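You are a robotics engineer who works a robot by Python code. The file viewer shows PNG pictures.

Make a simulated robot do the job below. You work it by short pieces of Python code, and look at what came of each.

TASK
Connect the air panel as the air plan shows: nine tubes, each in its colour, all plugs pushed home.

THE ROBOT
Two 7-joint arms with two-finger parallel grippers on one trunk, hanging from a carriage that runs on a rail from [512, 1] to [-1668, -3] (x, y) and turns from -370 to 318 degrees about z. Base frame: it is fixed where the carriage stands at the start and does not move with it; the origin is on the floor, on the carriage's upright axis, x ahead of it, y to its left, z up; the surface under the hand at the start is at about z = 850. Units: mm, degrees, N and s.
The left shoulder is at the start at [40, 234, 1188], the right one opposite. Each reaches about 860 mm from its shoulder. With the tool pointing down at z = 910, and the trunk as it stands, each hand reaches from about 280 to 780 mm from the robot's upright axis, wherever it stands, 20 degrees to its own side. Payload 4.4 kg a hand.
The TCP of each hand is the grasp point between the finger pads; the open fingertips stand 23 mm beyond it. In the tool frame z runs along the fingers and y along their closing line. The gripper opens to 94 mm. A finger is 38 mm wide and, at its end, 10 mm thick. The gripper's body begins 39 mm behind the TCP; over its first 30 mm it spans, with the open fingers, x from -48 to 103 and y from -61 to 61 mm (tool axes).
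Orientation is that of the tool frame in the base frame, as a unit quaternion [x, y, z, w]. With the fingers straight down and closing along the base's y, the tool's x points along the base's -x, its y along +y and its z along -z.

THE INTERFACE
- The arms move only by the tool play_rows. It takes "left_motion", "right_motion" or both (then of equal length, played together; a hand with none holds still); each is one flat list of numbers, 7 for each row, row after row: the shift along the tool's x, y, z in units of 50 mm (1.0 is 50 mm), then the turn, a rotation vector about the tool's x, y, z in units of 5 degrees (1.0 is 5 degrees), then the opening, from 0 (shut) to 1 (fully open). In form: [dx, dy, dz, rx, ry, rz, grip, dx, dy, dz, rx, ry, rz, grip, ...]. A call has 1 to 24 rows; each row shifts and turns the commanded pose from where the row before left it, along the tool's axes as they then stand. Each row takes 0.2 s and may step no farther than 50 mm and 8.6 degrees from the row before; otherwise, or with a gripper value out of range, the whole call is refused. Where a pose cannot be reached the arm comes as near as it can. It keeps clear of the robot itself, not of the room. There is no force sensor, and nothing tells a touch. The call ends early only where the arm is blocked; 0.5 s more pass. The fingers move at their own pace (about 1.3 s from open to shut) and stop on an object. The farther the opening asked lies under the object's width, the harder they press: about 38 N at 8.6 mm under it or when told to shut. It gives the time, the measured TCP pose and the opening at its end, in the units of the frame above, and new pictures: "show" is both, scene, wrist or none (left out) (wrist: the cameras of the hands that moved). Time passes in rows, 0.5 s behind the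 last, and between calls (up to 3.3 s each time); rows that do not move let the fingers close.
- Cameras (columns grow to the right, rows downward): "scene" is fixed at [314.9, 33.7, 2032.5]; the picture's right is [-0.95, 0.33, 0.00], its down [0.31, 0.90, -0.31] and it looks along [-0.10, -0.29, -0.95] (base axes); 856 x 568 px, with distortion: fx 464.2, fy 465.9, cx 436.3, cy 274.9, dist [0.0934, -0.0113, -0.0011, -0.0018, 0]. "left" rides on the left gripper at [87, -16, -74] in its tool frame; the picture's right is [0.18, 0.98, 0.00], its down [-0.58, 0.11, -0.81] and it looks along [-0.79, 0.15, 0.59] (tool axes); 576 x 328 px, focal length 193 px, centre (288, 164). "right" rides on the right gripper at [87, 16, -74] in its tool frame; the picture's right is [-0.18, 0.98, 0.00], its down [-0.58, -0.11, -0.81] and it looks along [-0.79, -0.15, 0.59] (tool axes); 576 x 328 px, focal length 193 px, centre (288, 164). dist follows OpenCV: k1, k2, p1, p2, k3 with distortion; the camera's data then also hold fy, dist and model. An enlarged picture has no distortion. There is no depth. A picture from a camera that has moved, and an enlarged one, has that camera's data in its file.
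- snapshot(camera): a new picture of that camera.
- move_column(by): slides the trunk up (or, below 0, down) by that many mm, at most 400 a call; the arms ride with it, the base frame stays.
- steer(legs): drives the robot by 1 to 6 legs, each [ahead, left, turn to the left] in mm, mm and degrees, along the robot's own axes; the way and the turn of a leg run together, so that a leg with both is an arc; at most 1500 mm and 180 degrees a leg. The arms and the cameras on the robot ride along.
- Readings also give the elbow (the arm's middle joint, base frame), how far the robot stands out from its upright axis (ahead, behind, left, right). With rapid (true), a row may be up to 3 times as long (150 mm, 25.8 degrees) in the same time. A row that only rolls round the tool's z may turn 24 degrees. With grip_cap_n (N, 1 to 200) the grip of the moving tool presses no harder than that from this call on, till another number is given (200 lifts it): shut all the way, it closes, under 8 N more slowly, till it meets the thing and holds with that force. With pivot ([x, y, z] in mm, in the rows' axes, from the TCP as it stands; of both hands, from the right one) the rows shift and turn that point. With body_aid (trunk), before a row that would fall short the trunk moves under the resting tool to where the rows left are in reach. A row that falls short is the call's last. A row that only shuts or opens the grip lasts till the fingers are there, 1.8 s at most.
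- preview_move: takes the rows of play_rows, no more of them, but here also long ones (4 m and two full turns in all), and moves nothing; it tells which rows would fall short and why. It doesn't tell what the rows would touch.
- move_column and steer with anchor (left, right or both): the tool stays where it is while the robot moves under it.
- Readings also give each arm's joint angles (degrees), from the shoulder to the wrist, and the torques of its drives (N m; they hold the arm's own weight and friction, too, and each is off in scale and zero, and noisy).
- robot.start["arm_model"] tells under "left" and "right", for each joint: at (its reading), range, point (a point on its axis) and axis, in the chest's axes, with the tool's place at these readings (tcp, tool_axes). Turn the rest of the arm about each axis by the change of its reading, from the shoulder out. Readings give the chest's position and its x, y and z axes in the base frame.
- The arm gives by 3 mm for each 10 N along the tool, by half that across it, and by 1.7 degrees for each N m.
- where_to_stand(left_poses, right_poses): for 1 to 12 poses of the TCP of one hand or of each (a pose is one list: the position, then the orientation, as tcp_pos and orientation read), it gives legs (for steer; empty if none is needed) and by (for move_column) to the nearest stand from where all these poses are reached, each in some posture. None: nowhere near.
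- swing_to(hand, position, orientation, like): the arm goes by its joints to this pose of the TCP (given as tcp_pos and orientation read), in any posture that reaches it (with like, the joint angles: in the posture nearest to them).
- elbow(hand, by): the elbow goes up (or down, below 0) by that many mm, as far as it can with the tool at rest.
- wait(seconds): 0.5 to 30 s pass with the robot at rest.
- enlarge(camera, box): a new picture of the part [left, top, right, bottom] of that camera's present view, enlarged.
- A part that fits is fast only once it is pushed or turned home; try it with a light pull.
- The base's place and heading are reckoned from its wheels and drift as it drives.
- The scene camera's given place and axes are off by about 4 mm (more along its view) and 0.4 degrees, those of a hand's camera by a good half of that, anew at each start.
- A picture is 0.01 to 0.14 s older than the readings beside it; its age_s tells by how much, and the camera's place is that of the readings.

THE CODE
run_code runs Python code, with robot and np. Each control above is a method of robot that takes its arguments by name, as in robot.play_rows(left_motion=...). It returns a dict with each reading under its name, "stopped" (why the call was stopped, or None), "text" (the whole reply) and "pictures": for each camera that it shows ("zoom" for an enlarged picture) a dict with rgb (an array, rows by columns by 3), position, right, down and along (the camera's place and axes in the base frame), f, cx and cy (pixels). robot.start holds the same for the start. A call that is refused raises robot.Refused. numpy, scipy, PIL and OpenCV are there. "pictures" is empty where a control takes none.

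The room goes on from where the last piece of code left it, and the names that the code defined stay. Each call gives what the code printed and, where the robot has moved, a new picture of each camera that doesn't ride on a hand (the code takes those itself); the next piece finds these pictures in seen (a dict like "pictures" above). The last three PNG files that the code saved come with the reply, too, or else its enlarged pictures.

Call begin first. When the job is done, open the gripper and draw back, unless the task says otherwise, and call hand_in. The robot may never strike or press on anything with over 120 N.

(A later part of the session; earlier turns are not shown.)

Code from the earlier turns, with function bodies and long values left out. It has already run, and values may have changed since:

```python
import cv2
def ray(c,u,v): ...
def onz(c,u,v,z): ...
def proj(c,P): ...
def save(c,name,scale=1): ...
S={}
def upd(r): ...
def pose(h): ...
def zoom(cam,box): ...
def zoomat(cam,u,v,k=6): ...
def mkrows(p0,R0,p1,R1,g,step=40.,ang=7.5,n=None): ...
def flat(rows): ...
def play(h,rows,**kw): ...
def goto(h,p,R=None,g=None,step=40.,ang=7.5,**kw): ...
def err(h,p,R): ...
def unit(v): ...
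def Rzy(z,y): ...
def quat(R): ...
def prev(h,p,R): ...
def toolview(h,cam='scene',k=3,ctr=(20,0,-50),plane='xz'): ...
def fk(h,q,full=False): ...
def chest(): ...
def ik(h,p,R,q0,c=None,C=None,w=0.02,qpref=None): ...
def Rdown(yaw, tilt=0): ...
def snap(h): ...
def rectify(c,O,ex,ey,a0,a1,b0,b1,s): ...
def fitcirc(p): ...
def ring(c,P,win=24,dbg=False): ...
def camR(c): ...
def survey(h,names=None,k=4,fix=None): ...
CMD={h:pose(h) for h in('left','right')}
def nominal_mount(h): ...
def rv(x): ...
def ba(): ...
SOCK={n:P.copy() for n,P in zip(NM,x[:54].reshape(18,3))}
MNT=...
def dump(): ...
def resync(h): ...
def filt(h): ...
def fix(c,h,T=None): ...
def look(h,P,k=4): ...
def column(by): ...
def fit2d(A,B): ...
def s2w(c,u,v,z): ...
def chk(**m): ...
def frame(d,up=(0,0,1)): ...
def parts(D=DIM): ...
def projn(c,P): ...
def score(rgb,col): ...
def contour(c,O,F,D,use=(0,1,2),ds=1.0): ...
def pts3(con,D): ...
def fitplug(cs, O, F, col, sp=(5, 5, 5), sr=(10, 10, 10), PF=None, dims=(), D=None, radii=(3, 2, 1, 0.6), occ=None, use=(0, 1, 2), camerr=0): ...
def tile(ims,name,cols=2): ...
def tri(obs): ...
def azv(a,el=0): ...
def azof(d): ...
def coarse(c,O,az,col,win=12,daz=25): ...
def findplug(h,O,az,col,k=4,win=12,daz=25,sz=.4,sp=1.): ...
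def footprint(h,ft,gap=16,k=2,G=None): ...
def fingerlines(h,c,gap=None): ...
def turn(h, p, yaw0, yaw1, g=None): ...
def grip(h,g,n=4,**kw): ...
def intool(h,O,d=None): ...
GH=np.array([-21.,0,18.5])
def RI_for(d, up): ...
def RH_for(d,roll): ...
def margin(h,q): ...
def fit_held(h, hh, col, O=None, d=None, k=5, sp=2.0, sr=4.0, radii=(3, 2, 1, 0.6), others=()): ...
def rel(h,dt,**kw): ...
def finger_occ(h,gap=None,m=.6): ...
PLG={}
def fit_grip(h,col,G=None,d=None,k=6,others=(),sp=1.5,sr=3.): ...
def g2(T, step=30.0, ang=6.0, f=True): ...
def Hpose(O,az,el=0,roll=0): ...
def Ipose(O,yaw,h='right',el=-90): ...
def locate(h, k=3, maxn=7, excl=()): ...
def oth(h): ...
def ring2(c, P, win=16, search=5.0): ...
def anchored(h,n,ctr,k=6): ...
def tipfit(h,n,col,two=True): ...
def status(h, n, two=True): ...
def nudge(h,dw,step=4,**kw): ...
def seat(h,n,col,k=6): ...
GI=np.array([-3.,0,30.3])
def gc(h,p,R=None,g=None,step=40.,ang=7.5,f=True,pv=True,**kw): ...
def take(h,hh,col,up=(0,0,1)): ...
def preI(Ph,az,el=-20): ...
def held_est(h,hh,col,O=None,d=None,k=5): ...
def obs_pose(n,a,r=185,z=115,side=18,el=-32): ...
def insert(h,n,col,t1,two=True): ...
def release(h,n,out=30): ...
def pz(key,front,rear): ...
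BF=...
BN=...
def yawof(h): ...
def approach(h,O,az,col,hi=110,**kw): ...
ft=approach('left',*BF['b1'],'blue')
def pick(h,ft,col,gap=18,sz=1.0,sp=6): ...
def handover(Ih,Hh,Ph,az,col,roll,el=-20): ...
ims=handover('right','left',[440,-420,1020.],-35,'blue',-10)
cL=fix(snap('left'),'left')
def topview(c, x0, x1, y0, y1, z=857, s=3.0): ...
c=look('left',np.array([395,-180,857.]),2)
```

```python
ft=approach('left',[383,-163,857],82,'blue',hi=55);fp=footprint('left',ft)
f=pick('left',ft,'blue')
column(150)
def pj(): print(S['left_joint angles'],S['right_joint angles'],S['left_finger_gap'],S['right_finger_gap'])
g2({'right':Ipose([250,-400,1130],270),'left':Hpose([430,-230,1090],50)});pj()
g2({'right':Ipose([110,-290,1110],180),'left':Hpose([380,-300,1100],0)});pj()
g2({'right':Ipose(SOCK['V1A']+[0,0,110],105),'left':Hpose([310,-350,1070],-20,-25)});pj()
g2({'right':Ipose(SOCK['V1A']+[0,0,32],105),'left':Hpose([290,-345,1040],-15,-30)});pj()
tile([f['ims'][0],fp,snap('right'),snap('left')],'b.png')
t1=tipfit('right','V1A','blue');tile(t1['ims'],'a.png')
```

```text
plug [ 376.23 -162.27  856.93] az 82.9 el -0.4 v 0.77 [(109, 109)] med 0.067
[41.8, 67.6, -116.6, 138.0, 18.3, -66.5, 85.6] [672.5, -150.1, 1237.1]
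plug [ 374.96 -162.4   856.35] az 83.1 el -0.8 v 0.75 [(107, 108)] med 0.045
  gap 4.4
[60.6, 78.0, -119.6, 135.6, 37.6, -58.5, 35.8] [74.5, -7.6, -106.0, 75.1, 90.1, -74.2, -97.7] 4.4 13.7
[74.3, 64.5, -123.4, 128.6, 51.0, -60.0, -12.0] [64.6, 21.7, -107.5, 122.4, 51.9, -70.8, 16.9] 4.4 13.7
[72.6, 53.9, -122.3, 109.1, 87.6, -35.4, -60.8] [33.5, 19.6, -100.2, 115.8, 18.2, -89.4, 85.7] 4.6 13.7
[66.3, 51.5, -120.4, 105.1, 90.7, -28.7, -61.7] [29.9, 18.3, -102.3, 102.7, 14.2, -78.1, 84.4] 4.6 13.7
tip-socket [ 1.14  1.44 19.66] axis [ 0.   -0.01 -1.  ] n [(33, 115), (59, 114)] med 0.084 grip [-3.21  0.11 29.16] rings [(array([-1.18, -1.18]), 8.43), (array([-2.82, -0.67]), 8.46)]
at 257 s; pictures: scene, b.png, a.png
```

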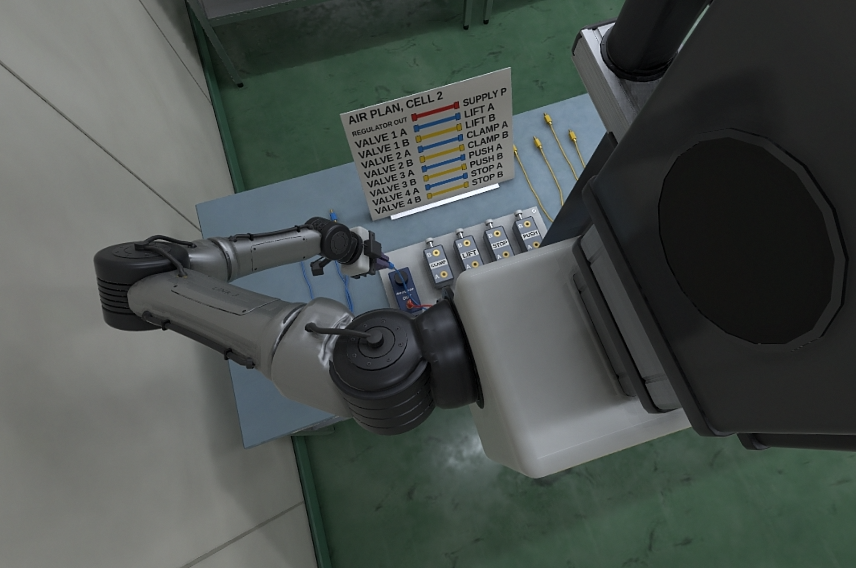

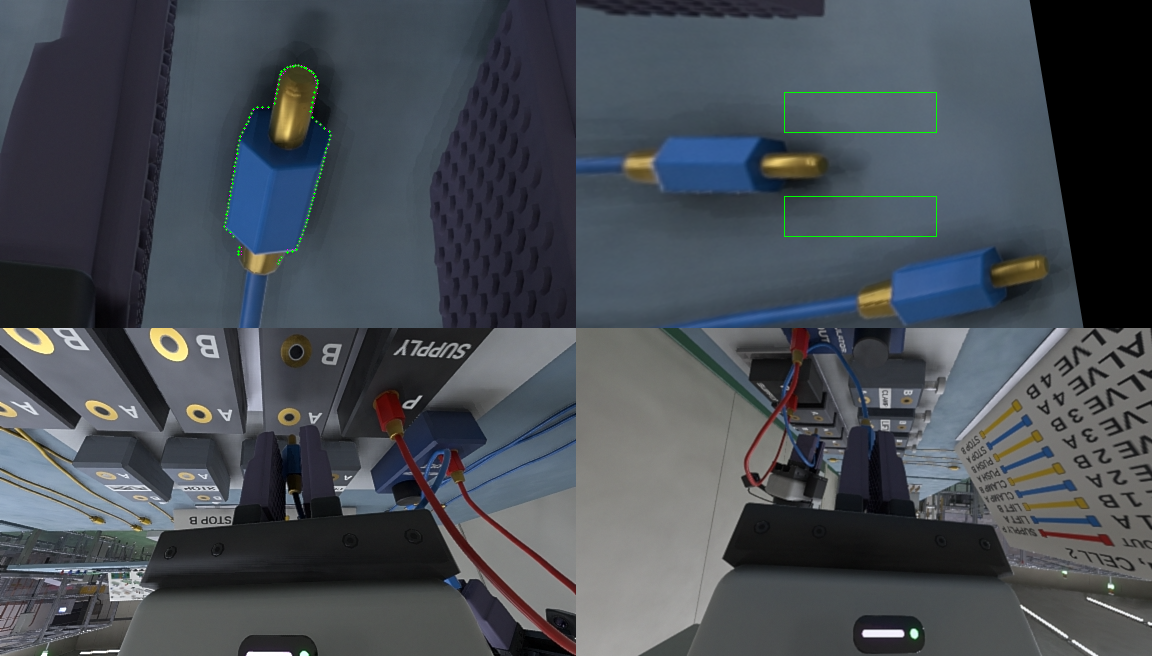

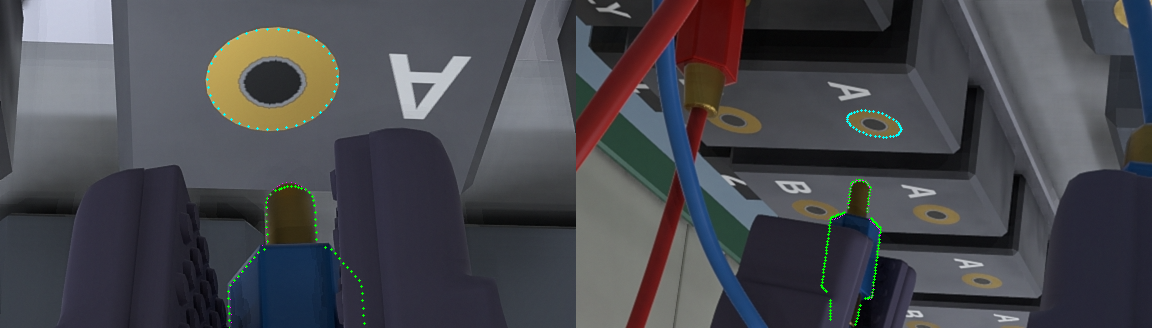

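```python
ims=insert('right','V1A','blue',t1);tile(ims,'a.png')
```

```text
tip-socket [ 1.   -1.48  8.06] axis [-0. -0. -1.] n [(33, 115), (67, 114)] med 0.101 grip [-2.91  0.25 29.04] rings [(array([-2.21,  0.66]), 8.39), (array([-0.78, -0.86]), 8.42)]
  entry give [0.93 0.01 1.67]
  pushed: height of front above ring by reading 0.7 [ 1.03 -0.69 10.67] [4.08, 1.07, 0.66, -1.03, 0.51, 0.64, 0.07]
at 263 s; pictures: scene, a.png
```

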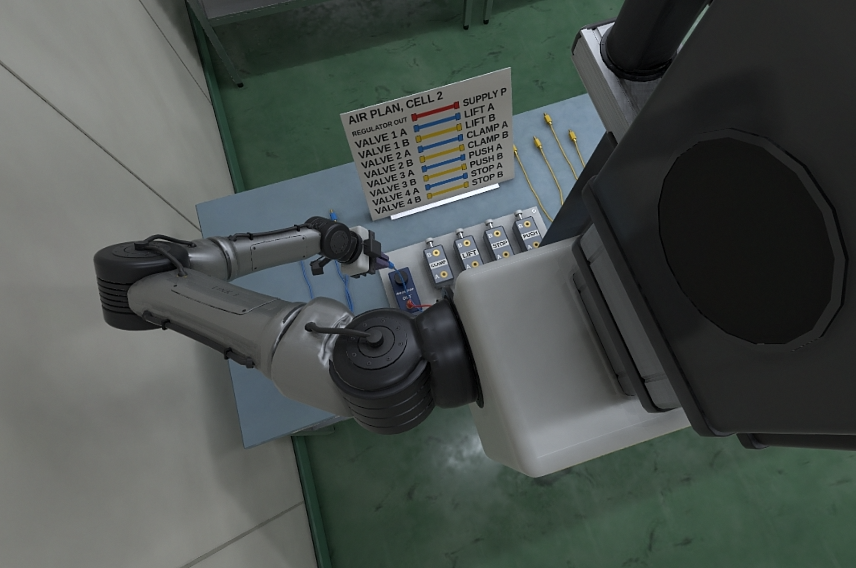

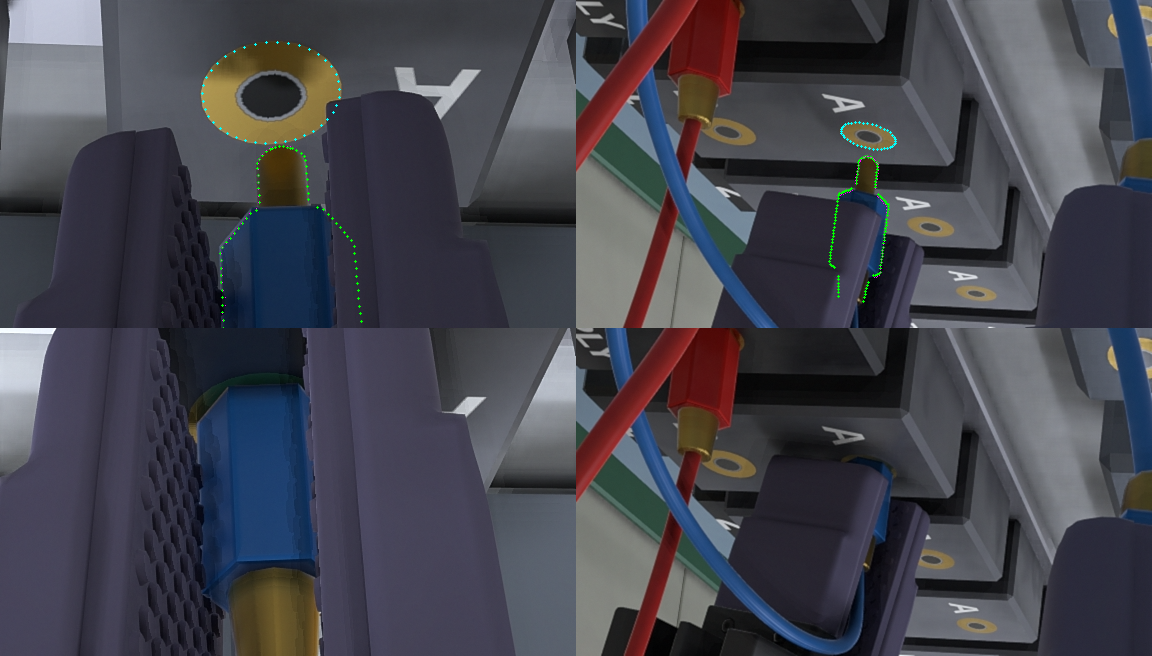

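```python
ims=release('right','V1A')
p,R=CMD['right'];gc('right',p+[-30,10,90],R)
gc('right',[30,-240,1140],Rdown(180,10),g=.6)
Ph=[310,-400,1075.]
gc('left',*Hpose(Ph,-35,-20,-10),step=20)
a=snap('right')
gc('right',[100,-280,1170],Rdown(270,-15))
gc('right',*preI(Ph,-35),g=.6);pj()
tile(ims+[a,snap('right')],'a.png')
```

```text
[74.3, 51.2, -120.3, 104.4, 86.5, -35.4, -73.6] [78.4, -1.1, -130.2, 109.5, -10.6, -56.7, -70.1] 4.6 56.5
at 276 s; pictures: scene, a.png
```

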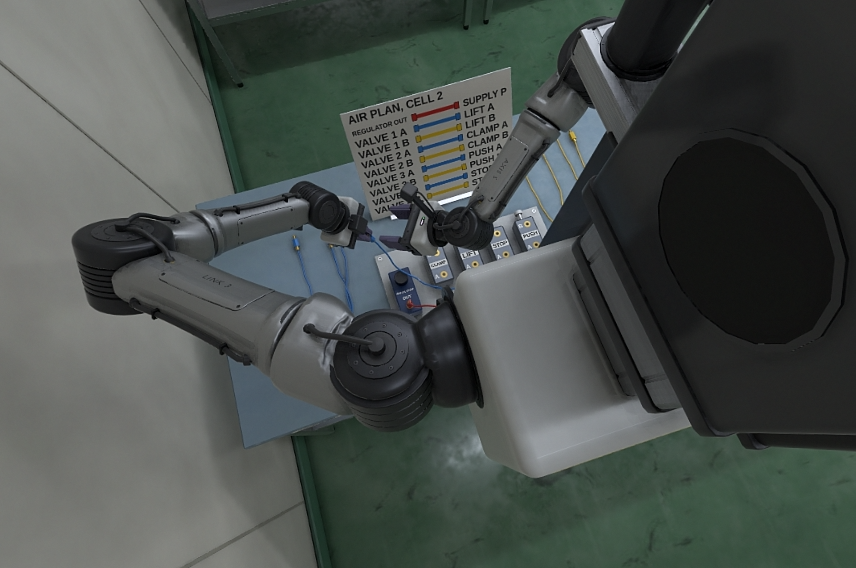

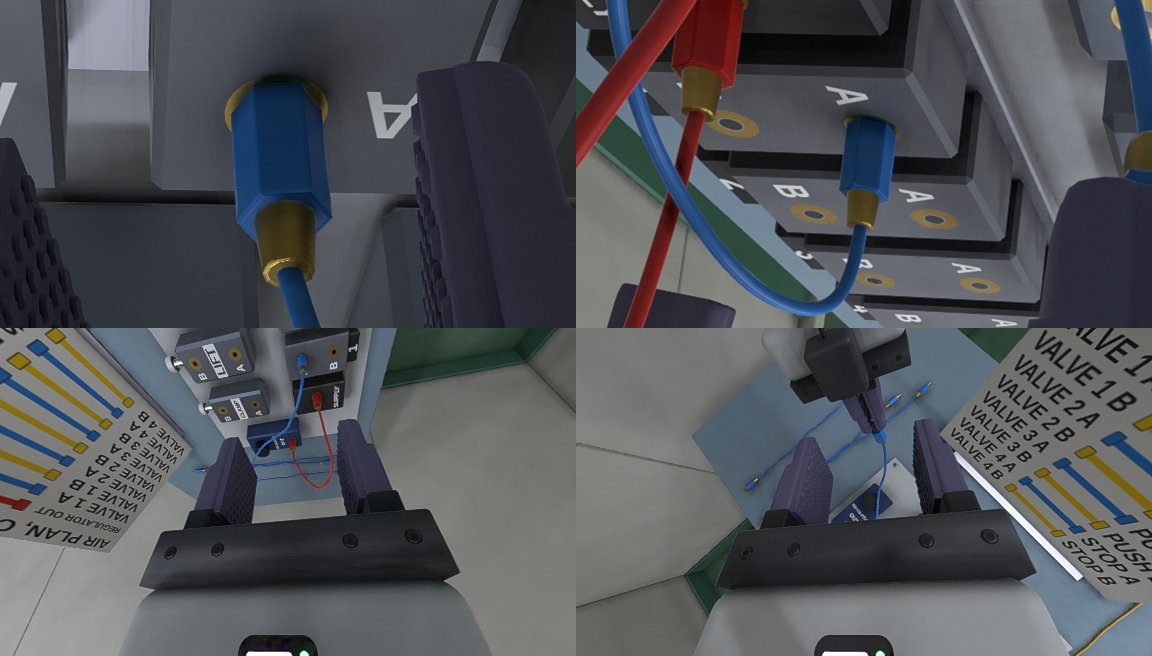

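```python
ims=take('right','left','blue')
gc('right',*Ipose([190,-370,1070],300),step=25)
gc('right',*Ipose(SOCK['LIFTA']+[5,-20,110],275),step=25)
gc('right',*Ipose(SOCK['LIFTA']+[0,0,32],275),step=20)
gc('left',*obs_pose('LIFTA',-18,r=195,side=22));pj()
tile(ims[1:]+[snap('right'),snap('left')],'b.png')
t1=tipfit('right','LIFTA','blue');tile(t1['ims'],'a.png')
```

```text
in holder [-21.55  -0.39  19.25] [1.   0.06 0.01] in taker [-44.05  -0.47 104.95] [0.17 0.06 0.98] [(5, 83)] med 0.026 sd [ 1.63  0.79  1.51  1.88  3.93 10.2 ]
Traceback (most recent call last):
  File "code56", line 2, in <module>
    ims=take('right','left','blue')
  File "code45", line 24, in take
    if np.linalg.norm(intool(hh,O)-GH)>6 or f1['n'][0][0]<40: save(f1['ims'][0],'a.png');raise RuntimeError('plug not where expected')
                                                                                         ^^^^^^^^^^^^^^^^^^^^^^^^^^^^^^^^^^^^^^^^^^^^^
RuntimeError: plug not where expected
at 276 s; pictures: a.png
```

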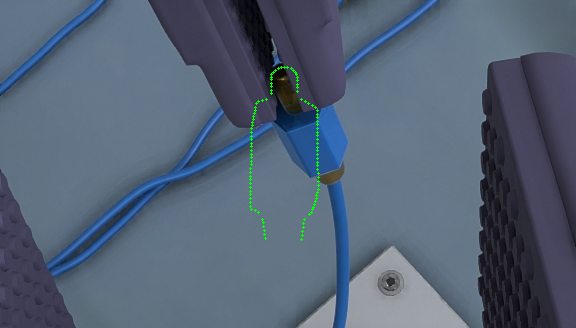

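```python
def sil_search(h,hh,col,k=4):
    # coarse search for a plug that may have swivelled in the holder's pad plane
    p,R=CMD[hh];c=look(h,p+R@(GH+[-8,0,6]),k);s_=score(c['rgb'],col)
    sm=cv2.resize(s_,None,fx=.5,fy=.5,interpolation=cv2.INTER_AREA)-.45;pr=parts();best=[]
    for b in range(-40,101,7):
        d=R@np.array([np.cos(np.radians(b)),0,-np.sin(np.radians(b))]);F=frame(d,R[:,1])
        for px in np.arange(-18,-8,2.):
            for pz_ in np.arange(12,24,2.):
                O=p+R@[px,0,pz_]-7*d;m=np.zeros(sm.shape,np.uint8)
                for q in pr[1:]: cv2.fillConvexPoly(m,np.round(cv2.convexHull((projn(c,O+q@F.T)/2).astype(np.float32))).astype(np.int32),1)
                best.append((sm[m>0].sum(),b,px,pz_,O,d))
    best.sort(key=lambda t:-t[0]);print('search',[(round(t[0]),)+t[1:4] for t in best[:4]])
    return best[0][4],best[0][5]
O,d=sil_search('right','left','blue')
def fit_held(h,hh,col,O=None,d=None,k=5,sp=2.,sr=6.,radii=(3,2,1,.6),use=(1,2)):
    p,R=CMD[hh]
    if O is None: O=p+R@GH
    if d is None: d=R[:,0]
    c=look(h,O-12*d,k);best=None
    for roll in(0,20,40):
        F=frame(d,np.cross(R[:,1],d));ft=fitplug([c],O,rv(F[:,2]*roll)@F,col,sp=(sp,sp,sp),sr=(2,sr,15),PF=F,radii=radii,use=use)
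        ft['q']=ft['med']+.3*(1-ft['n'][0][0]/ft['n'][0][1])
        if best is None or ft['q']<best['q']: best=ft
    best['c']=c
    print('in holder',*intool(hh,best['O'],best['F'][:,2]),'in taker',*intool(h,best['O'],best['F'][:,2]),best['n'],'med %.3f'%best['med'])
    return best
f1=fit_held('right','left','blue',O,d,k=6,use=(0,1,2));print(f1['sd'],f1['F'][:,2]);save(f1['ims'][0],'a.png',1.5)
```

```text
search [(250, 100, np.float64(-10.0), np.float64(22.0)), (250, 100, np.float64(-12.0), np.float64(22.0)), (246, 100, np.float64(-12.0), np.float64(20.0)), (239, 100, np.float64(-10.0), np.float64(20.0))]
in holder [-7.82  0.06 30.27] [-0.19  0.02 -0.98] in taker [-52.29   1.88 120.33] [ 0.92 -0.15 -0.35] [(57, 91)] med 0.011
[0.67 0.21 0.95 0.17 0.48 1.02] [0.21 0.04 0.98]
at 276 s; pictures: a.png
```

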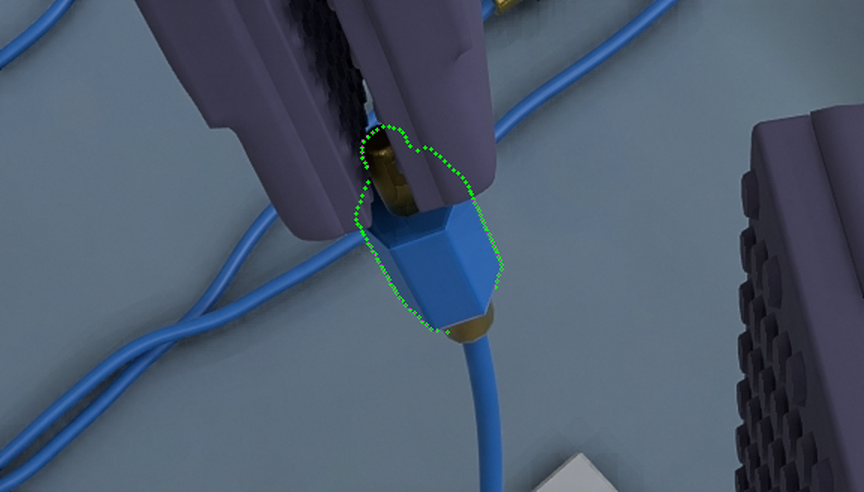

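```python
gc('right',*preI([270,-370,1100],-30),g=.6)
PV=np.array([-10.,0,19.5]);P0=CMD['left'][0]+CMD['left'][1]@PV;print(P0)
P1=np.array([320,-385,1080.])
R1=Rdown(-85);gc('left',P1-R1@PV,R1,step=15,ang=4);pj()
R2=R1@rv([80,0,0]);print(R2)
if R2[0,2]>0: R2=R1@rv([-80,0,0])
print(R2);gc('left',P1-R2@PV,R2,step=15,ang=4);pj()
def sil_search(h,hh,col,k=4):
    p,R=CMD[hh];c=look(h,p+R@(GH+[0,0,10]),k);s_=score(c['rgb'],col)
    sm=cv2.resize(s_,None,fx=.5,fy=.5,interpolation=cv2.INTER_AREA)-.45;pr=parts();best=[];occ=finger_occ(hh,gap=5)
    for b in range(-42,141,7):
        d=R@np.array([np.cos(np.radians(b)),0,-np.sin(np.radians(b))]);F=frame(d,R[:,1])
        for px in (-14,-12,-10,-8):
            for pz_ in (16,18,20,22):
                O=p+R@[px,0,pz_]-10*d;m=np.zeros(sm.shape,np.uint8)
                for q in pr[1:]: cv2.fillConvexPoly(m,np.round(cv2.convexHull((projn(c,O+q@F.T)/2).astype(np.float32))).astype(np.int32),1)
                best.append((sm[m>0].sum(),b,px,pz_,O,d))
    best.sort(key=lambda t:-t[0]);print('search',[(round(t[0]),)+t[1:4] for t in best[:3]])
    return best[0][4],best[0][5]
O,d=sil_search('right','left','blue');f1=fit_held('right','left','blue',O,d,k=6);print(f1['O'],f1['F'][:,2])
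tile([f1['ims'][0],snap('right')],'a.png')
```

```text
[ 318.22 -405.79 1070.14]
[78.8, 44.3, -123.8, 113.1, 62.6, -56.3, -94.5] [79.7, 6.9, -129.7, 120.2, -13.8, -55.9, -74.6] 4.6 56.5
[[ 0.09 -0.17  0.98]
 [-1.   -0.02  0.09]
 [ 0.   -0.98 -0.17]]
[[ 0.09 -0.17 -0.98]
 [-1.   -0.02 -0.09]
 [ 0.    0.98 -0.17]]
Traceback (most recent call last):
  File "code58", line 8, in <module>
    print(R2);gc('left',P1-R2@PV,R2,step=15,ang=4);pj()
              ~~^^^^^^^^^^^^^^^^^^^^^^^^^^^^^^^^^^
  File "code45", line 12, in gc
    if pv: chk(**{h:mkrows(p0,R0,p,R,GR[h],n=min(len(rows),12))})
           ~~~^^^^^^^^^^^^^^^^^^^^^^^^^^^^^^^^^^^^^^^^^^^^^^^^^^^
  File "code16", line 5, in chk
    if not t.startswith('every'): raise RuntimeError('preview: '+t[:500])
                                  ^^^^^^^^^^^^^^^^^^^^^^^^^^^^^^^^^^^^^^^
RuntimeError: preview: left hand would fall short: row 10, 11, 12 (row 10: joint 7 at its end (1 is at the shoulder); short by 2.0 mm and 6.0 degrees; another posture of the arm reaches the last pose; with body_aid the robot looks for a place from which the rows are in reach)
at 280 s; pictures: scene
```

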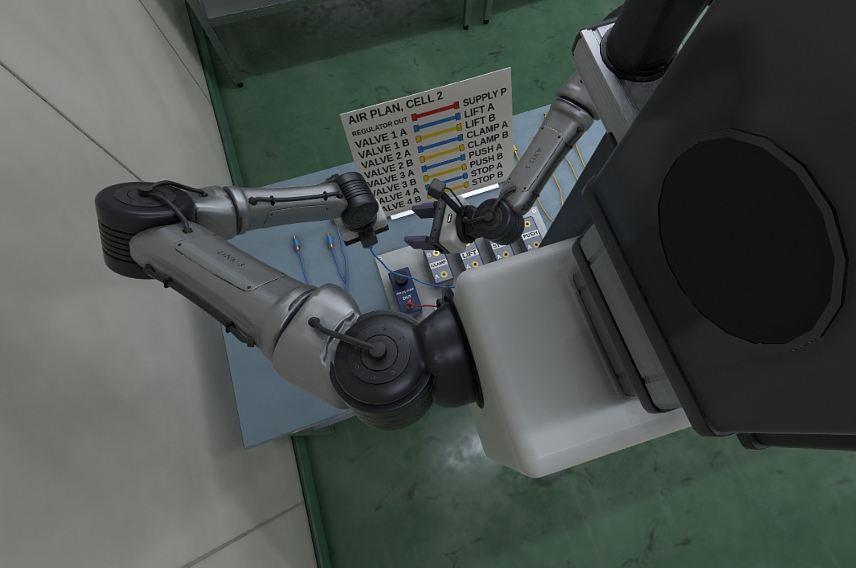

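```python
q0=np.array(S['left_joint angles'])
for zaz in(165,185,205):
  for zel in(-5,-20):
    z=azv(zaz,zel);out=[]
    for nm,xs in(('far',1),('near',-1)):
        xx=xs*np.cross([0,0,1],z);R=np.column_stack([unit(xx),np.cross(z,unit(xx)),z])
        q,e,eb=ik('left',P1-R@PV,R,[70,50,-120,90,120,-50,-150 if xs>0 else 30]);out.append((nm,unit(xx).round(1),q.round(0),round(float(e),1)))
    print(zaz,zel,out)
```

```text
165 -5 [('far', array([-0.3, -1. ,  0. ]), array([   6.,   12.,   10.,   81.,   93., -113., -170.]), 52.0), ('near', array([ 0.3,  1. , -0. ]), array([ 38.,  51., -85.,  75., 162., -72., -42.]), 0.0)]
165 -20 [('far', array([-0.3, -1. ,  0. ]), array([   5.,   24.,   -4.,   90.,   90., -100., -170.]), 42.4), ('near', array([ 0.3,  1. , -0. ]), array([ 44.,  56., -90.,  86., 152., -58., -33.]), 0.0)]
185 -5 [('far', array([ 0.1, -1. ,  0. ]), array([  -2.,    9.,   16.,   89.,   90., -100., -170.]), 41.0), ('near', array([-0.1,  1. , -0. ]), array([ 18.,  54., -62.,  86., 162., -55., -40.]), 0.0)]
185 -20 [('far', array([ 0.1, -1. ,  0. ]), array([  -4.,   24.,   -0.,   96.,   90.,  -82., -170.]), 21.6), ('near', array([-0.1,  1. , -0. ]), array([ 31.,  61., -79.,  95., 157., -39., -33.]), 0.0)]
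205 -5 [('far', array([ 0.4, -0.9,  0. ]), array([ -11.,    8.,   16.,   98.,   90.,  -78., -170.]), 32.4), ('near', array([-0.4,  0.9, -0. ]), array([ -4.,  50., -39.,  95., 160., -38., -41.]), 0.0)]
205 -20 [('far', array([ 0.4, -0.9,  0. ]), array([ -13.,   23.,    2.,  102.,   91.,  -62., -170.]), 3.2), ('near', array([-0.4,  0.9, -0. ]), array([  4.,  59., -50., 104., 147., -22., -23.]), 0.0)]
at 280 s; pictures: none, as the robot has not moved
```

```python
for P in([320,-385,1080.],[350,-400,1080.]):
  for az in(-20,-35,-50):
    for roll in(-60,-85):
        R=RH_for(azv(az,0),roll);q,e,eb=ik('left',np.array(P)-R@PV,R,[60,70,-120,120,20,20,-10]);print(P,az,roll,R[:,2],q.round(0),round(float(e),1),eb.round(0))
for az,el in((-35,0),(-20,0),(0,15),(-20,15)):
    RI=RI_for(azv(az,el),[0,0,1]);q,e,eb=ik('right',P1-RI@GI,RI,S['right_joint angles']);print(az,el,q.round(0),round(float(e),1))
O,d=None,None
def sil_search(h,hh,col,k=4):
    p,R=CMD[hh];c=look(h,p+R@(GH+[0,0,10]),k);s_=score(c['rgb'],col)
    sm=cv2.resize(s_,None,fx=.5,fy=.5,interpolation=cv2.INTER_AREA)-.45;pr=parts();best=[]
    for b in range(-42,141,7):
        d=R@np.array([np.cos(np.radians(b)),0,-np.sin(np.radians(b))]);F=frame(d,R[:,1])
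        for px in (-14,-12,-10,-8):
            for pz_ in (16,18,20,22):
                O=p+R@[px,0,pz_]-10*d;m=np.zeros(sm.shape,np.uint8)
                for q in pr[1:]: cv2.fillConvexPoly(m,np.round(cv2.convexHull((projn(c,O+q@F.T)/2).astype(np.float32))).astype(np.int32),1)
                best.append((sm[m>0].sum(),b,px,pz_,O,d))
    best.sort(key=lambda t:-t[0]);print('search',[(round(t[0]),)+t[1:4] for t in best[:3]])
    return best[0][4],best[0][5]
O,d=sil_search('right','left','blue');f1=fit_held('right','left','blue',O,d,k=6);print(f1['O'],f1['F'][:,2])
tile([f1['ims'][0],snap('right')],'a.png')
```

```text
[320, -385, 1080.0] -20 -60 [-0.3  -0.81 -0.5 ] [  37.   60. -100.  120.  -41.  -51.   15.] 0.0 [ 646. -173. 1353.]
[320, -385, 1080.0] -20 -85 [-0.34 -0.94 -0.09] [ 21.  56. -88. 108. -81. -57.  38.] 0.0 [ 629. -133. 1304.]
[320, -385, 1080.0] -35 -60 [-0.5  -0.71 -0.5 ] [ 35.  64. -94. 117. -47. -30.  14.] 0.0 [ 659. -157. 1366.]
[320, -385, 1080.0] -35 -85 [-0.57 -0.82 -0.09] [-19.  39. -24. 104.   7.  16. -71.] 0.0 [ 566.   22. 1234.]
[320, -385, 1080.0] -50 -60 [-0.66 -0.56 -0.5 ] [ 16.  64. -66. 112. -17.  -4. -29.] 0.0 [ 660. -113. 1343.]
[320, -385, 1080.0] -50 -85 [-0.76 -0.64 -0.09] [ 23.  60. -83.  99.  53.  37. -99.] 0.0 [ 646. -137. 1330.]
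[350, -400, 1080.0] -20 -60 [-0.3  -0.81 -0.5 ] [  39.   63. -100.  117.  -42.  -46.   18.] 0.0 [ 657. -167. 1369.]
[350, -400, 1080.0] -20 -85 [-0.34 -0.94 -0.09] [-25.  25.  -9. 105.  -7.  10. -65.] 0.0 [ 495.   67. 1202.]
[350, -400, 1080.0] -35 -60 [-0.5  -0.71 -0.5 ] [ 34.  66. -91. 114. -52. -25.  19.] 0.0 [ 667. -149. 1377.]
[350, -400, 1080.0] -35 -85 [-0.57 -0.82 -0.09] [-16.  44. -26. 101.  16.  19. -75.] 0.0 [ 591.    0. 1250.]
[350, -400, 1080.0] -50 -60 [-0.66 -0.56 -0.5 ] [ 17.  65. -65. 108.  -5.   1. -39.] 0.0 [ 666. -113. 1355.]
[350, -400, 1080.0] -50 -85 [-0.76 -0.64 -0.09] [ 28.  62. -87.  95.  50.  41. -93.] 0.0 [ 651. -146. 1343.]
-35 0 [  60.   -5. -132.   85.  -45.  -58.  -53.] 0.0
-20 0 [  66.   -5. -137.   83.  -60.  -48.  -38.] 0.0
0 15 [  63.   -9. -145.   63.  -99.  -60.    0.] 0.0
-20 15 [  62.  -10. -145.   72.  -71.  -65.  -24.] 0.0
search [(-98, 105, -14, 22), (-102, 98, -12, 22), (-105, 105, -12, 22)]
in holder [-10.25   0.32  30.6 ] [-0.26 -0.01 -0.97] in taker [-44.8  -12.1  164.43] [ 0.77 -0.22 -0.61] [(18, 72)] med 0.032
[ 319.42 -384.7  1068.83] [-0.02  0.26  0.97]
at 280 s; pictures: a.png
```

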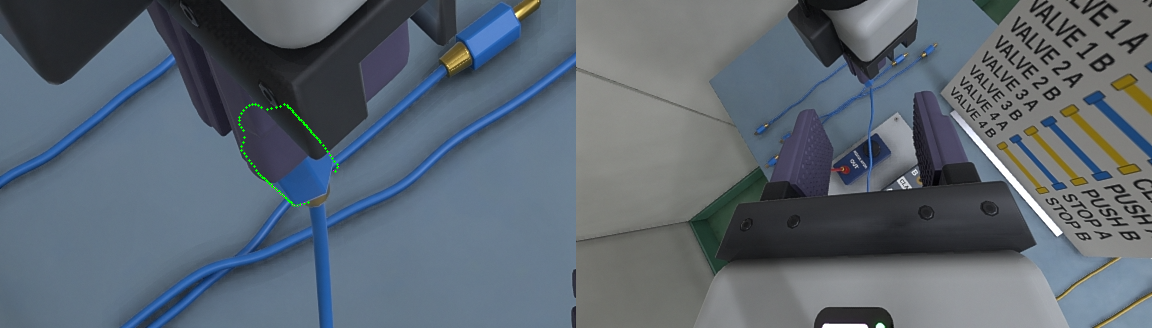

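```python
dH=unit([-.23,0,-.97]);OH=np.array([-9.,0,30.3]);best=[]
P1=np.array([310,-375,1090.])
for zaz in(170,180,190,200):
  for zel in(-10,-20,-30):
    for ro in(0,25,50):
        z=azv(zaz,zel);xx=unit(np.cross(z,[0,0,1]));up=np.cross(xx,z);up*=np.sign(up[2]);xx=xx*np.cos(np.radians(ro))+up*np.sin(np.radians(ro))
        R=np.column_stack([xx,np.cross(z,xx),z]);q,e,eb=ik('left',P1-R@OH,R,[60,60,-110,95,120,-35,20],w=.01)
        d=R@dH;RI=RI_for(d,[0,0,1]);q2,e2,eb=ik('right',P1-RI@GI,RI,[66,-5,-130,83,-40,-48,-58])
        if e<.5 and e2<.5: best.append((min(margin('left',q),margin('right',q2)+10),zaz,zel,ro,round(azof(d)),round(np.degrees(np.arcsin(d[2]))),q.round(0),q2.round(0),R))
for b in sorted(best,key=lambda t:t[5])[:14]: print(b[:-1])
```

```text
(np.float64(2.0000000000000284), 170, -10, 50, -19, 0, array([ 39.,  57., -86.,  86., 162., -61.,  11.]), array([  65.,   -1., -134.,   87.,  -61.,  -45.,  -42.]))
(np.float64(2.0000000000000284), 180, -10, 50, -9, 0, array([ 28.,  59., -74.,  91., 162., -52.,  12.]), array([  71.,   -5., -141.,   84.,  -74.,  -44.,  -25.]))
(np.float64(2.0000000000000284), 190, -10, 50, 1, 0, array([ 16.,  60., -61.,  96., 162., -43.,  12.]), array([  73.,   -8., -145.,   79.,  -90.,  -44.,   -8.]))
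(np.float64(2.0000000000000284), 200, -10, 50, 11, 0, array([  3.,  58., -49., 101., 162., -34.,  11.]), array([  73.,   -8., -145.,   72., -110.,  -45.,    9.]))
(np.float64(2.150119117523758), 170, -10, 25, -22, 4, array([ 39.,  57., -86.,  86., 162., -61., -15.]), array([  63.,   -2., -135.,   86.,  -63.,  -51.,  -41.]))
(np.float64(2.0000000000000284), 180, -10, 25, -12, 4, array([ 28.,  59., -74.,  91., 162., -52., -14.]), array([  68.,   -5., -141.,   83.,  -73.,  -49.,  -27.]))
(np.float64(2.0000000000000284), 190, -10, 25, -2, 4, array([ 15.,  59., -61.,  96., 162., -43., -14.]), array([  71.,   -7., -145.,   78.,  -87.,  -49.,  -11.]))
(np.float64(2.0000000000000284), 200, -10, 25, 8, 4, array([  3.,  58., -49., 101., 162., -34., -14.]), array([  71.,   -8., -145.,   72., -105.,  -49.,    4.]))
(np.float64(5.241498181604442), 170, -10, 0, -24, 10, array([ 35.,  56., -81.,  85., 159., -62., -38.]), array([  61.,   -3., -136.,   82.,  -67.,  -57.,  -38.]))
(np.float64(9.742803158300376), 170, -20, 50, -19, 10, array([ 45.,  59., -91.,  93., 154., -51.,  18.]), array([  63.,   -4., -139.,   81.,  -71.,  -56.,  -31.]))
(np.float64(2.0000000000000284), 180, -10, 0, -14, 10, array([ 27.,  59., -74.,  90., 162., -52., -39.]), array([  66.,   -6., -143.,   79.,  -76.,  -56.,  -24.]))
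(np.float64(2.8925856695223615), 180, -20, 50, -9, 10, array([ 42.,  62., -91.,  98., 161., -41.,  15.]), array([  67.,   -7., -145.,   77.,  -81.,  -56.,  -18.]))
(np.float64(2.0000000000000284), 190, -10, 0, -4, 10, array([ 15.,  59., -61.,  95., 162., -44., -39.]), array([  68.,   -7., -145.,   75.,  -89.,  -55.,  -11.]))
(np.float64(2.0000000000000284), 190, -20, 50, 1, 10, array([ 31.,  64., -79., 102., 162., -31.,  15.]), array([  68.,   -7., -145.,   72.,  -96.,  -54.,   -4.]))
at 280 s; pictures: none, as the robot has not moved
```

```python
Rf=[b for b in best if b[1:4]==(170,-20,50)][0][-1]
rel('right',[0,0,-35])
for R in(Rdown(0),Rdown(75)): gc('left',P1-R@OH,R,step=15,ang=6)
gc('left',P1-Rf@OH,Rf,step=15,ang=5);pj()
d=Rf@dH;RI=RI_for(d,[0,0,1]);gc('right',P1-RI@(GI+[-40,0,85]),RI);pj()
O,d=sil_search('right','left','blue');f1=fit_held('right','left','blue',O,d,k=6);print(f1['O'],f1['F'][:,2])
tile([f1['ims'][0],snap('right')],'a.png')
```

```text
[32.5, 58.4, -73.0, 92.5, 143.3, -55.0, 25.9] [81.2, 10.3, -130.5, 126.7, -14.5, -58.8, -75.6] 4.6 56.5
[32.6, 58.5, -73.1, 92.6, 143.1, -55.0, 26.0] [56.5, 18.0, -121.8, 100.7, -82.0, -41.8, -44.7] 4.6 56.5
search [(638, 98, -8, 20), (622, 98, -8, 18), (615, 105, -12, 18)]
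in holder [-7.67 -0.14 28.95] [-0.17 -0.01 -0.99] in taker [-41.43  -0.86 116.19] [ 0.23 -0.04  0.97] [(83, 83)] med 0.027
[ 311.08 -374.51 1091.57] [ 0.94 -0.28  0.22]
at 293 s; pictures: scene, a.png
```

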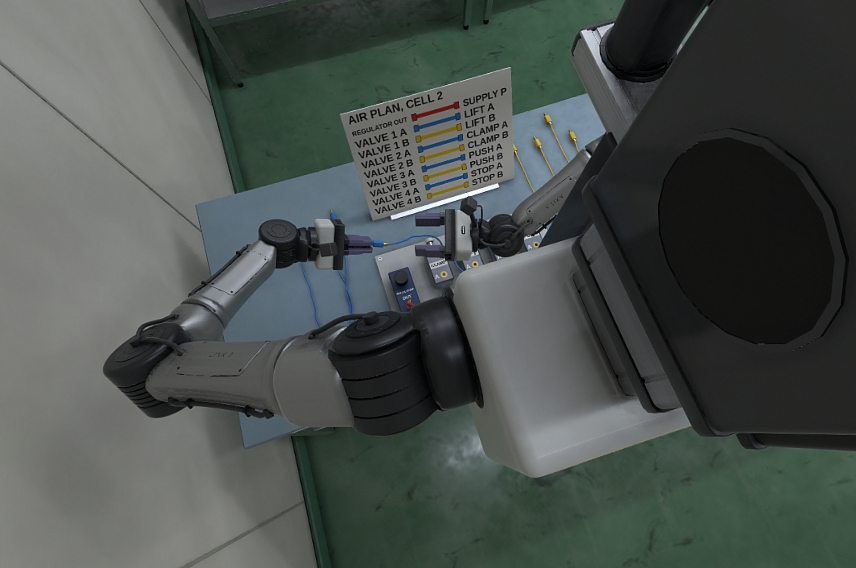

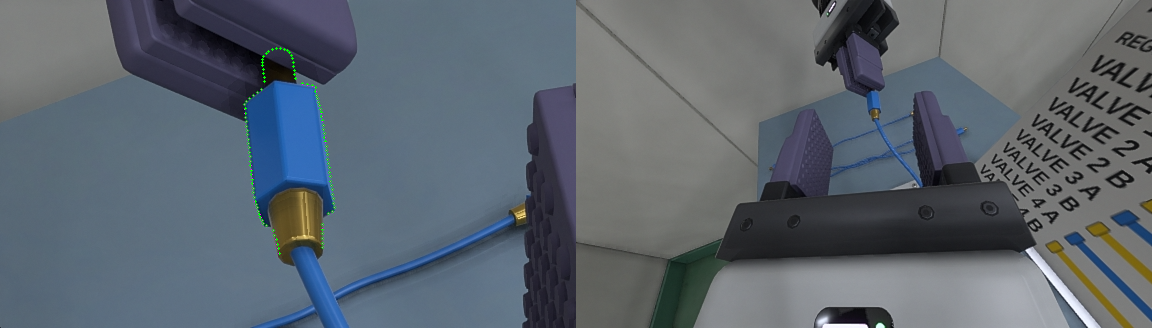

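```python
def held_est(h,hh,col,O,d,Gh,dh,k=5):
    ft=fit_held(h,hh,col,O,d,k=k)
    c=ft['c'];v=ft['O']-c['position'];L=np.linalg.norm(v);u=v/L
    p,R=CMD[hh];Lk=(p+R@Gh-c['position'])@u
    Ls=L*(.975 if L<160 else .99);L2=.4*Ls+.6*Lk
    if abs(Ls-Lk)>4: print('  depth disagreement',Ls,Lk)
    ft['Oc']=c['position']+u*L2;ft['d']=unit(ft['F'][:,2]+R@dh)
    return ft
def take(h,hh,col,up=(0,0,1),Gh=None,dh=None):
    p,R=CMD[hh]
    if Gh is None: Gh=GH+[.7,0,-.7];dh=np.array([1.,0,0])
    f1=held_est(h,hh,col,p+R@Gh,R@dh,Gh,dh);O=f1['Oc'];d=f1['d'];RI=RI_for(d,up)
    if np.linalg.norm(intool(hh,O)-Gh)>6 or f1['n'][0][0]<55 or f1['med']>.12 or f1['F'][:,2]@(R@dh)<.985: save(f1['ims'][0],'a.png');raise RuntimeError('plug not where expected')
    if intool(h,O)[2]-GI[2]>52: gc(h,O-RI@(GI+[-22,0,48]),RI,g=.42,step=20,f=False)
    gc(h,O-RI@(GI+[-13,0,10]),RI,g=.42,step=15,f=False)
    gc(h,O-RI@(GI+[0,0,1.5]),RI,step=8)
    f2=held_est(h,hh,col,f1['O'],f1['F'][:,2],Gh,dh);e=intool(h,f2['Oc'])-GI;print('  corr',e)
    if np.linalg.norm(e)>6 or f2['n'][0][0]<50 or f2['F'][:,2]@d<.99: tile([f1['ims'][0],f2['ims'][0]],'a.png');raise RuntimeError('large correction')
    rel(h,e,g=.24,step=3);grip(h,.24,2)
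    g=grip(h,0,6);print('  gap',g)
    if not 12<g<15.5: raise RuntimeError('bad grip')
    grip(hh,.25,4)
    rel(hh,35*dh+[0,0,-12],step=15);rel(hh,25*dh+[0,0,-25])
    f4=fit_grip(h,col)
    t,_=MNT[h];g,dd=PLG[h];u=unit(g-t);PLG[h]=(t+u*((GI-t)@u),dd);print('  PLG',PLG[h])
    return [f1['ims'][0],f2['ims'][0],f4['ims'][0]]
ims=take('right','left','blue',Gh=np.array([-7.7,0,29.]),dh=unit([-.19,0,-.98]))
gc('right',*Ipose([230,-370,1080],315,el=-45),step=25)
gc('right',*Ipose([160,-360,1060],290),step=25)
gc('right',*Ipose(SOCK['LIFTA']+[5,-20,110],275),step=25)
gc('right',*Ipose(SOCK['LIFTA']+[0,0,32],275),step=20)
gc('left',[370,-360,1080],Rdown(60,20))
gc('left',*obs_pose('LIFTA',-18,r=195,side=22));pj()
tile(ims[1:]+[snap('right'),snap('left')],'b.png')
t1=tipfit('right','LIFTA','blue');tile(t1['ims'],'a.png')
```

```text
in holder [-7.79 -0.07 28.74] [-0.16 -0.01 -0.99] in taker [-41.49  -0.86 116.43] [ 0.23 -0.03  0.97] [(83, 83)] med 0.031
in holder [-9.47  1.96 28.58] [-0.15 -0.02 -0.99] in taker [-6.   -0.71 33.62] [ 0.2  -0.    0.98] [(86, 87)] med 0.039
  corr [-1.13 -0.41  1.17]
  gap 13.6
grip [-4.26 -0.05 31.32] [ 0.22 -0.01  0.98] theta 12.5 [(42, 118)] med 0.045 sd [0.8  0.14 0.7  0.37 0.62 1.67]
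  PLG (array([-3.22,  0.11, 30.13]), array([ 0.22, -0.01,  0.98]))
[55.3, 49.3, -109.5, 100.4, 74.4, -23.5, -34.9] [61.0, 8.5, -124.9, 83.1, 74.7, -53.5, -100.6] 23.4 13.6
tip-socket [ 1.34  1.66 18.26] axis [ 0.03  0.03 -1.  ] n [(36, 114), (51, 119)] med 0.082 grip [-3.3   0.24 30.88] rings [(array([-0.77, -1.04]), 8.43), (array([0.73, 1.3 ]), 8.47)]
at 315 s; pictures: scene, b.png, a.png
```

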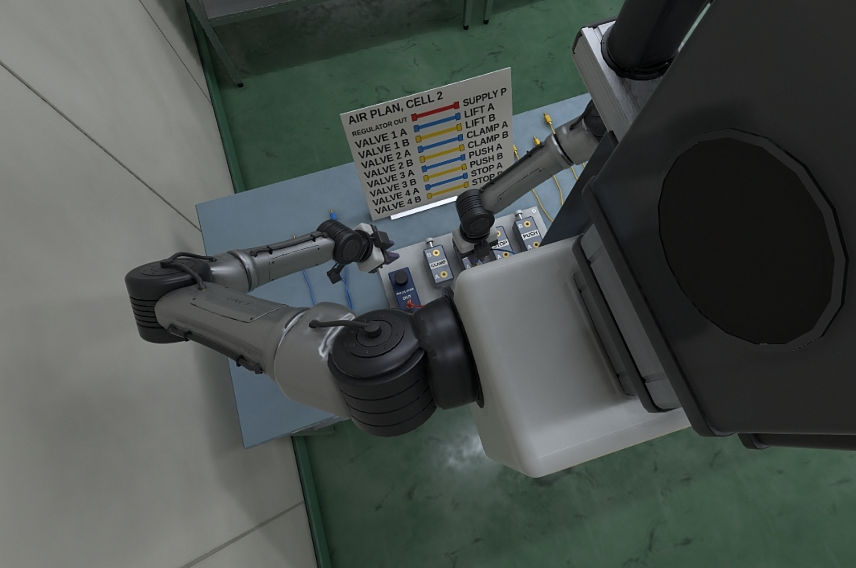

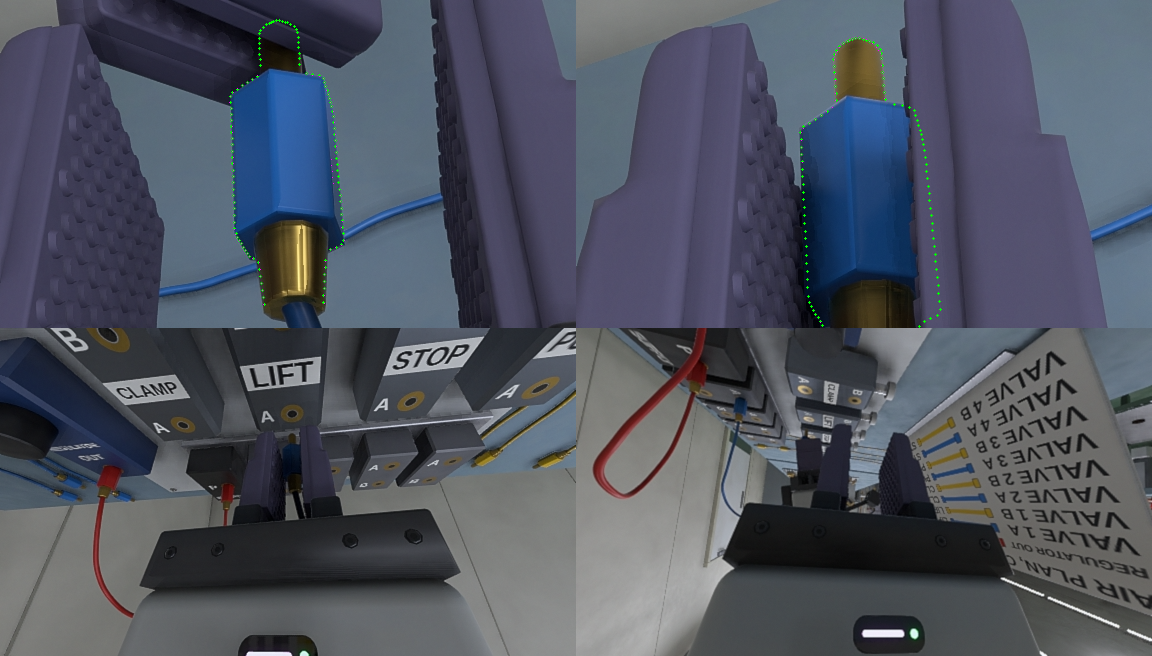

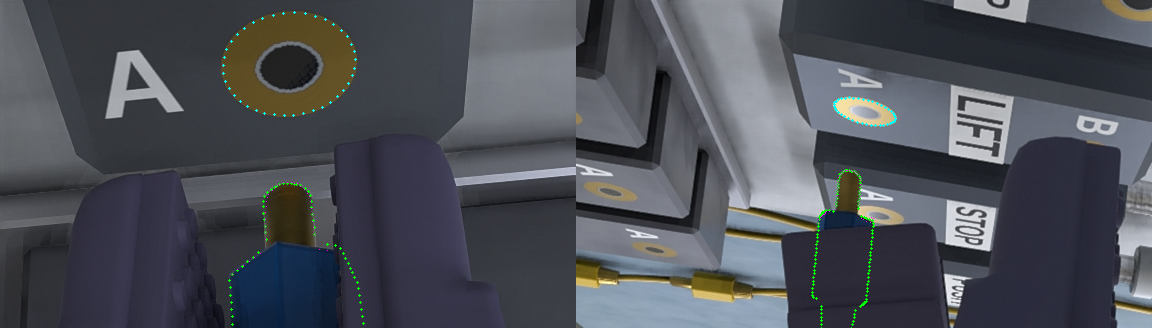

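```python
def straighten(h,n,col,t1,two=True):
    d=t1['F'][:,2]
    if np.hypot(d[0],d[1])<.028 or len(t1['cs'])<2: return t1
    w=np.degrees(np.cross(d,[0,0,-1.]))*.7;p,R=CMD[h];g,dd=PLG[h];tip=p+R@(g+13*dd);Q=rv(w)
    gc(h,tip+Q@(p-tip),Q@R,f=False);PLG[h]=(g,unit(.3*dd+.7*R.T@d))
    return tipfit(h,n,col,two)
t1=straighten('right','LIFTA','blue',t1)
ims=insert('right','LIFTA','blue',t1)
ims=ims[2:]+release('right','LIFTA')
p,R=CMD['right'];gc('right',p+[-20,-30,110],R,g=1)
gc('right',[-130,-330,1110],Rdown(205,22))
gc('left',*Hpose([400,-420,1050],-25,-25),g=1);pj()
tile(ims+[snap('right'),snap('left')],'a.png')
```

```text
tip-socket [ 1.91  1.94 18.09] axis [ 0.02  0.02 -1.  ] n [(35, 114), (50, 119)] med 0.072 grip [-3.4   0.38 31.06] rings [(array([-1.3 , -1.03]), 8.45), (array([-1.38,  1.08]), 8.5)]
tip-socket [-0.05  0.03  8.27] axis [ 0.03  0.03 -1.  ] n [(26, 115), (48, 119)] med 0.107 grip [-3.09  0.47 30.73] rings [(array([-1.22, -1.37]), 8.42), (array([-1.25,  1.09]), 8.51)]
  entry give [ 1.14 -0.06  0.29]
  pushed: height of front above ring by reading -1.5 [ 0.94 -0.86  8.49] [10.88, -1.32, 2.0, -3.3, -1.34, 1.3, 0.12]
[63.7, 55.9, -107.1, 87.9, 106.3, -49.2, -95.4] [72.0, 57.0, -117.3, 118.0, 78.5, -45.0, -56.2] 89.6 94.0
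at 329 s; pictures: scene, a.png
```

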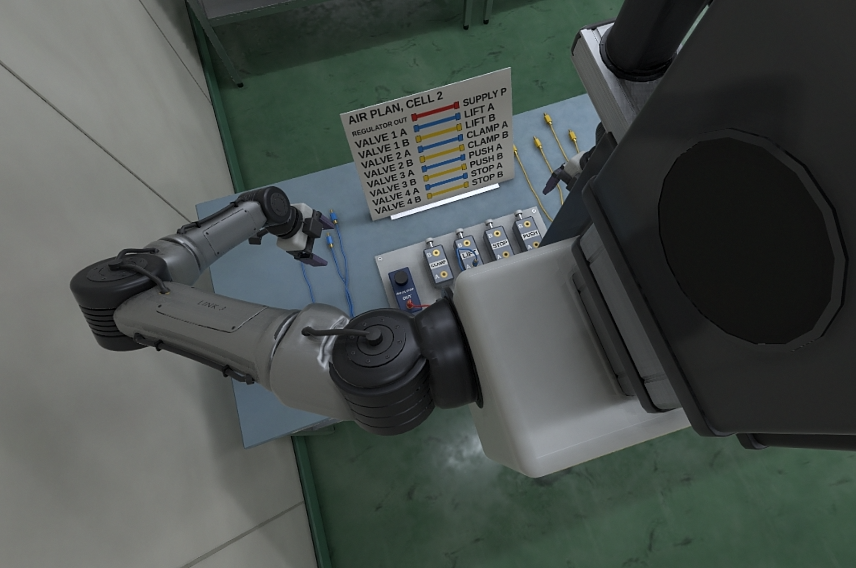

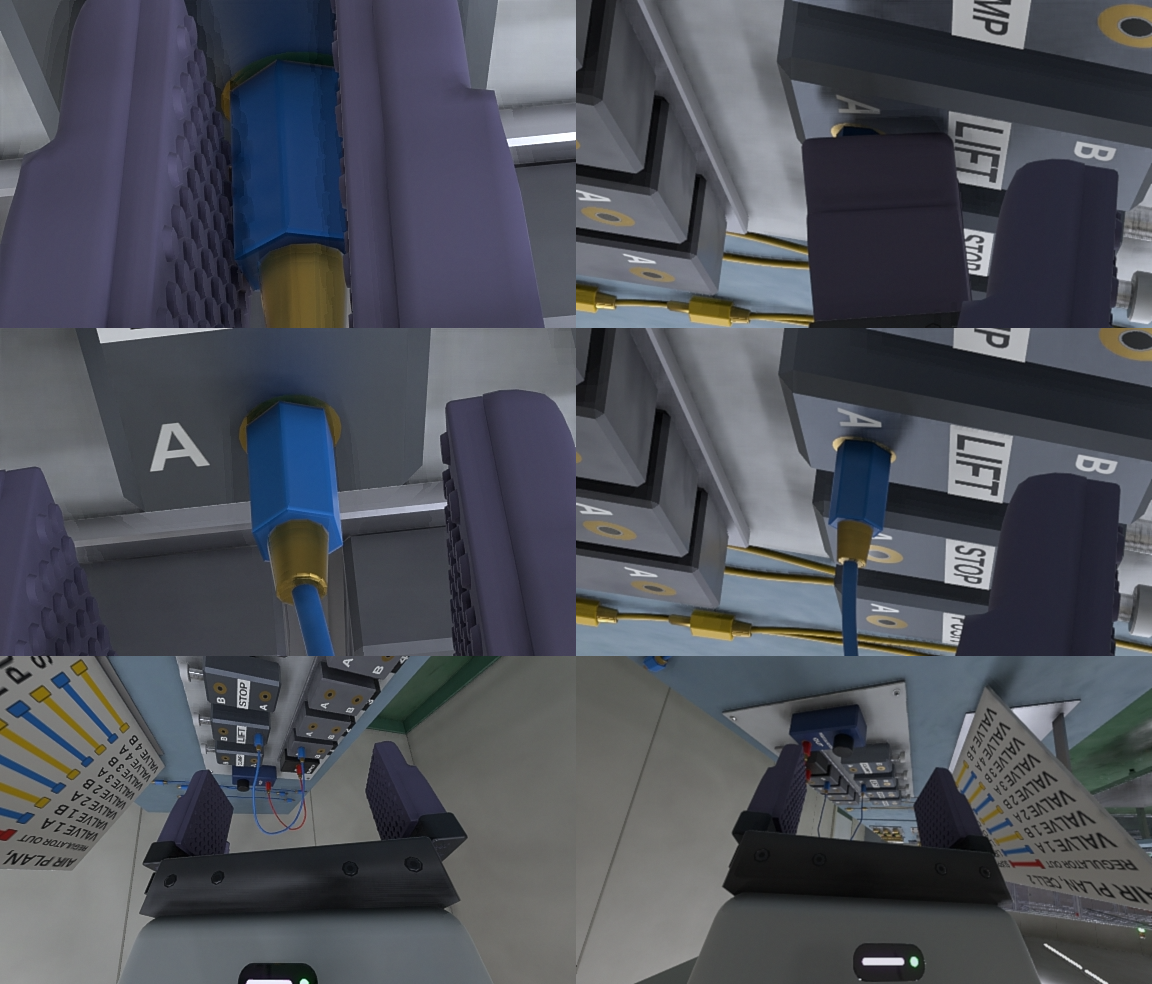

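```python
def setchest(z):
    while abs(z-S['chest position'][2])>12:
        dz=float(np.clip(z-S['chest position'][2],-80,80));T=dict(CMD)
        if dz<0: g2({h:(p-[0,0,dz],R) for h,(p,R) in T.items()},step=45);column(dz)
        else: column(dz);g2({h:(p-[0,0,dz],R) for h,(p,R) in CMD.items()},step=45)
gc('right',[-60,-400,1170],Rdown(270,-10),g=.6)
gc('left',[440,-470,1020],Rdown(-50))
setchest(1375)
ft=approach('left',*BF['b2'],'blue');tile([ft['ims'][0],footprint('left',ft)],'a.png');pj()
```

```text
plug [ 392.5  -594.59  857.56] az -86.4 el -0.1 v 0.71 [(104, 104)] med 0.042
[70.6, 30.3, -108.4, 55.0, 91.7, -57.5, -148.2] [496.9, -360.3, 1255.8]
[70.6, 30.3, -108.4, 55.0, 91.7, -57.5, -148.2] [104.5, 41.8, -116.3, 131.9, 76.7, -70.4, -89.2] 70.9 56.0
at 340 s; pictures: scene, a.png
```

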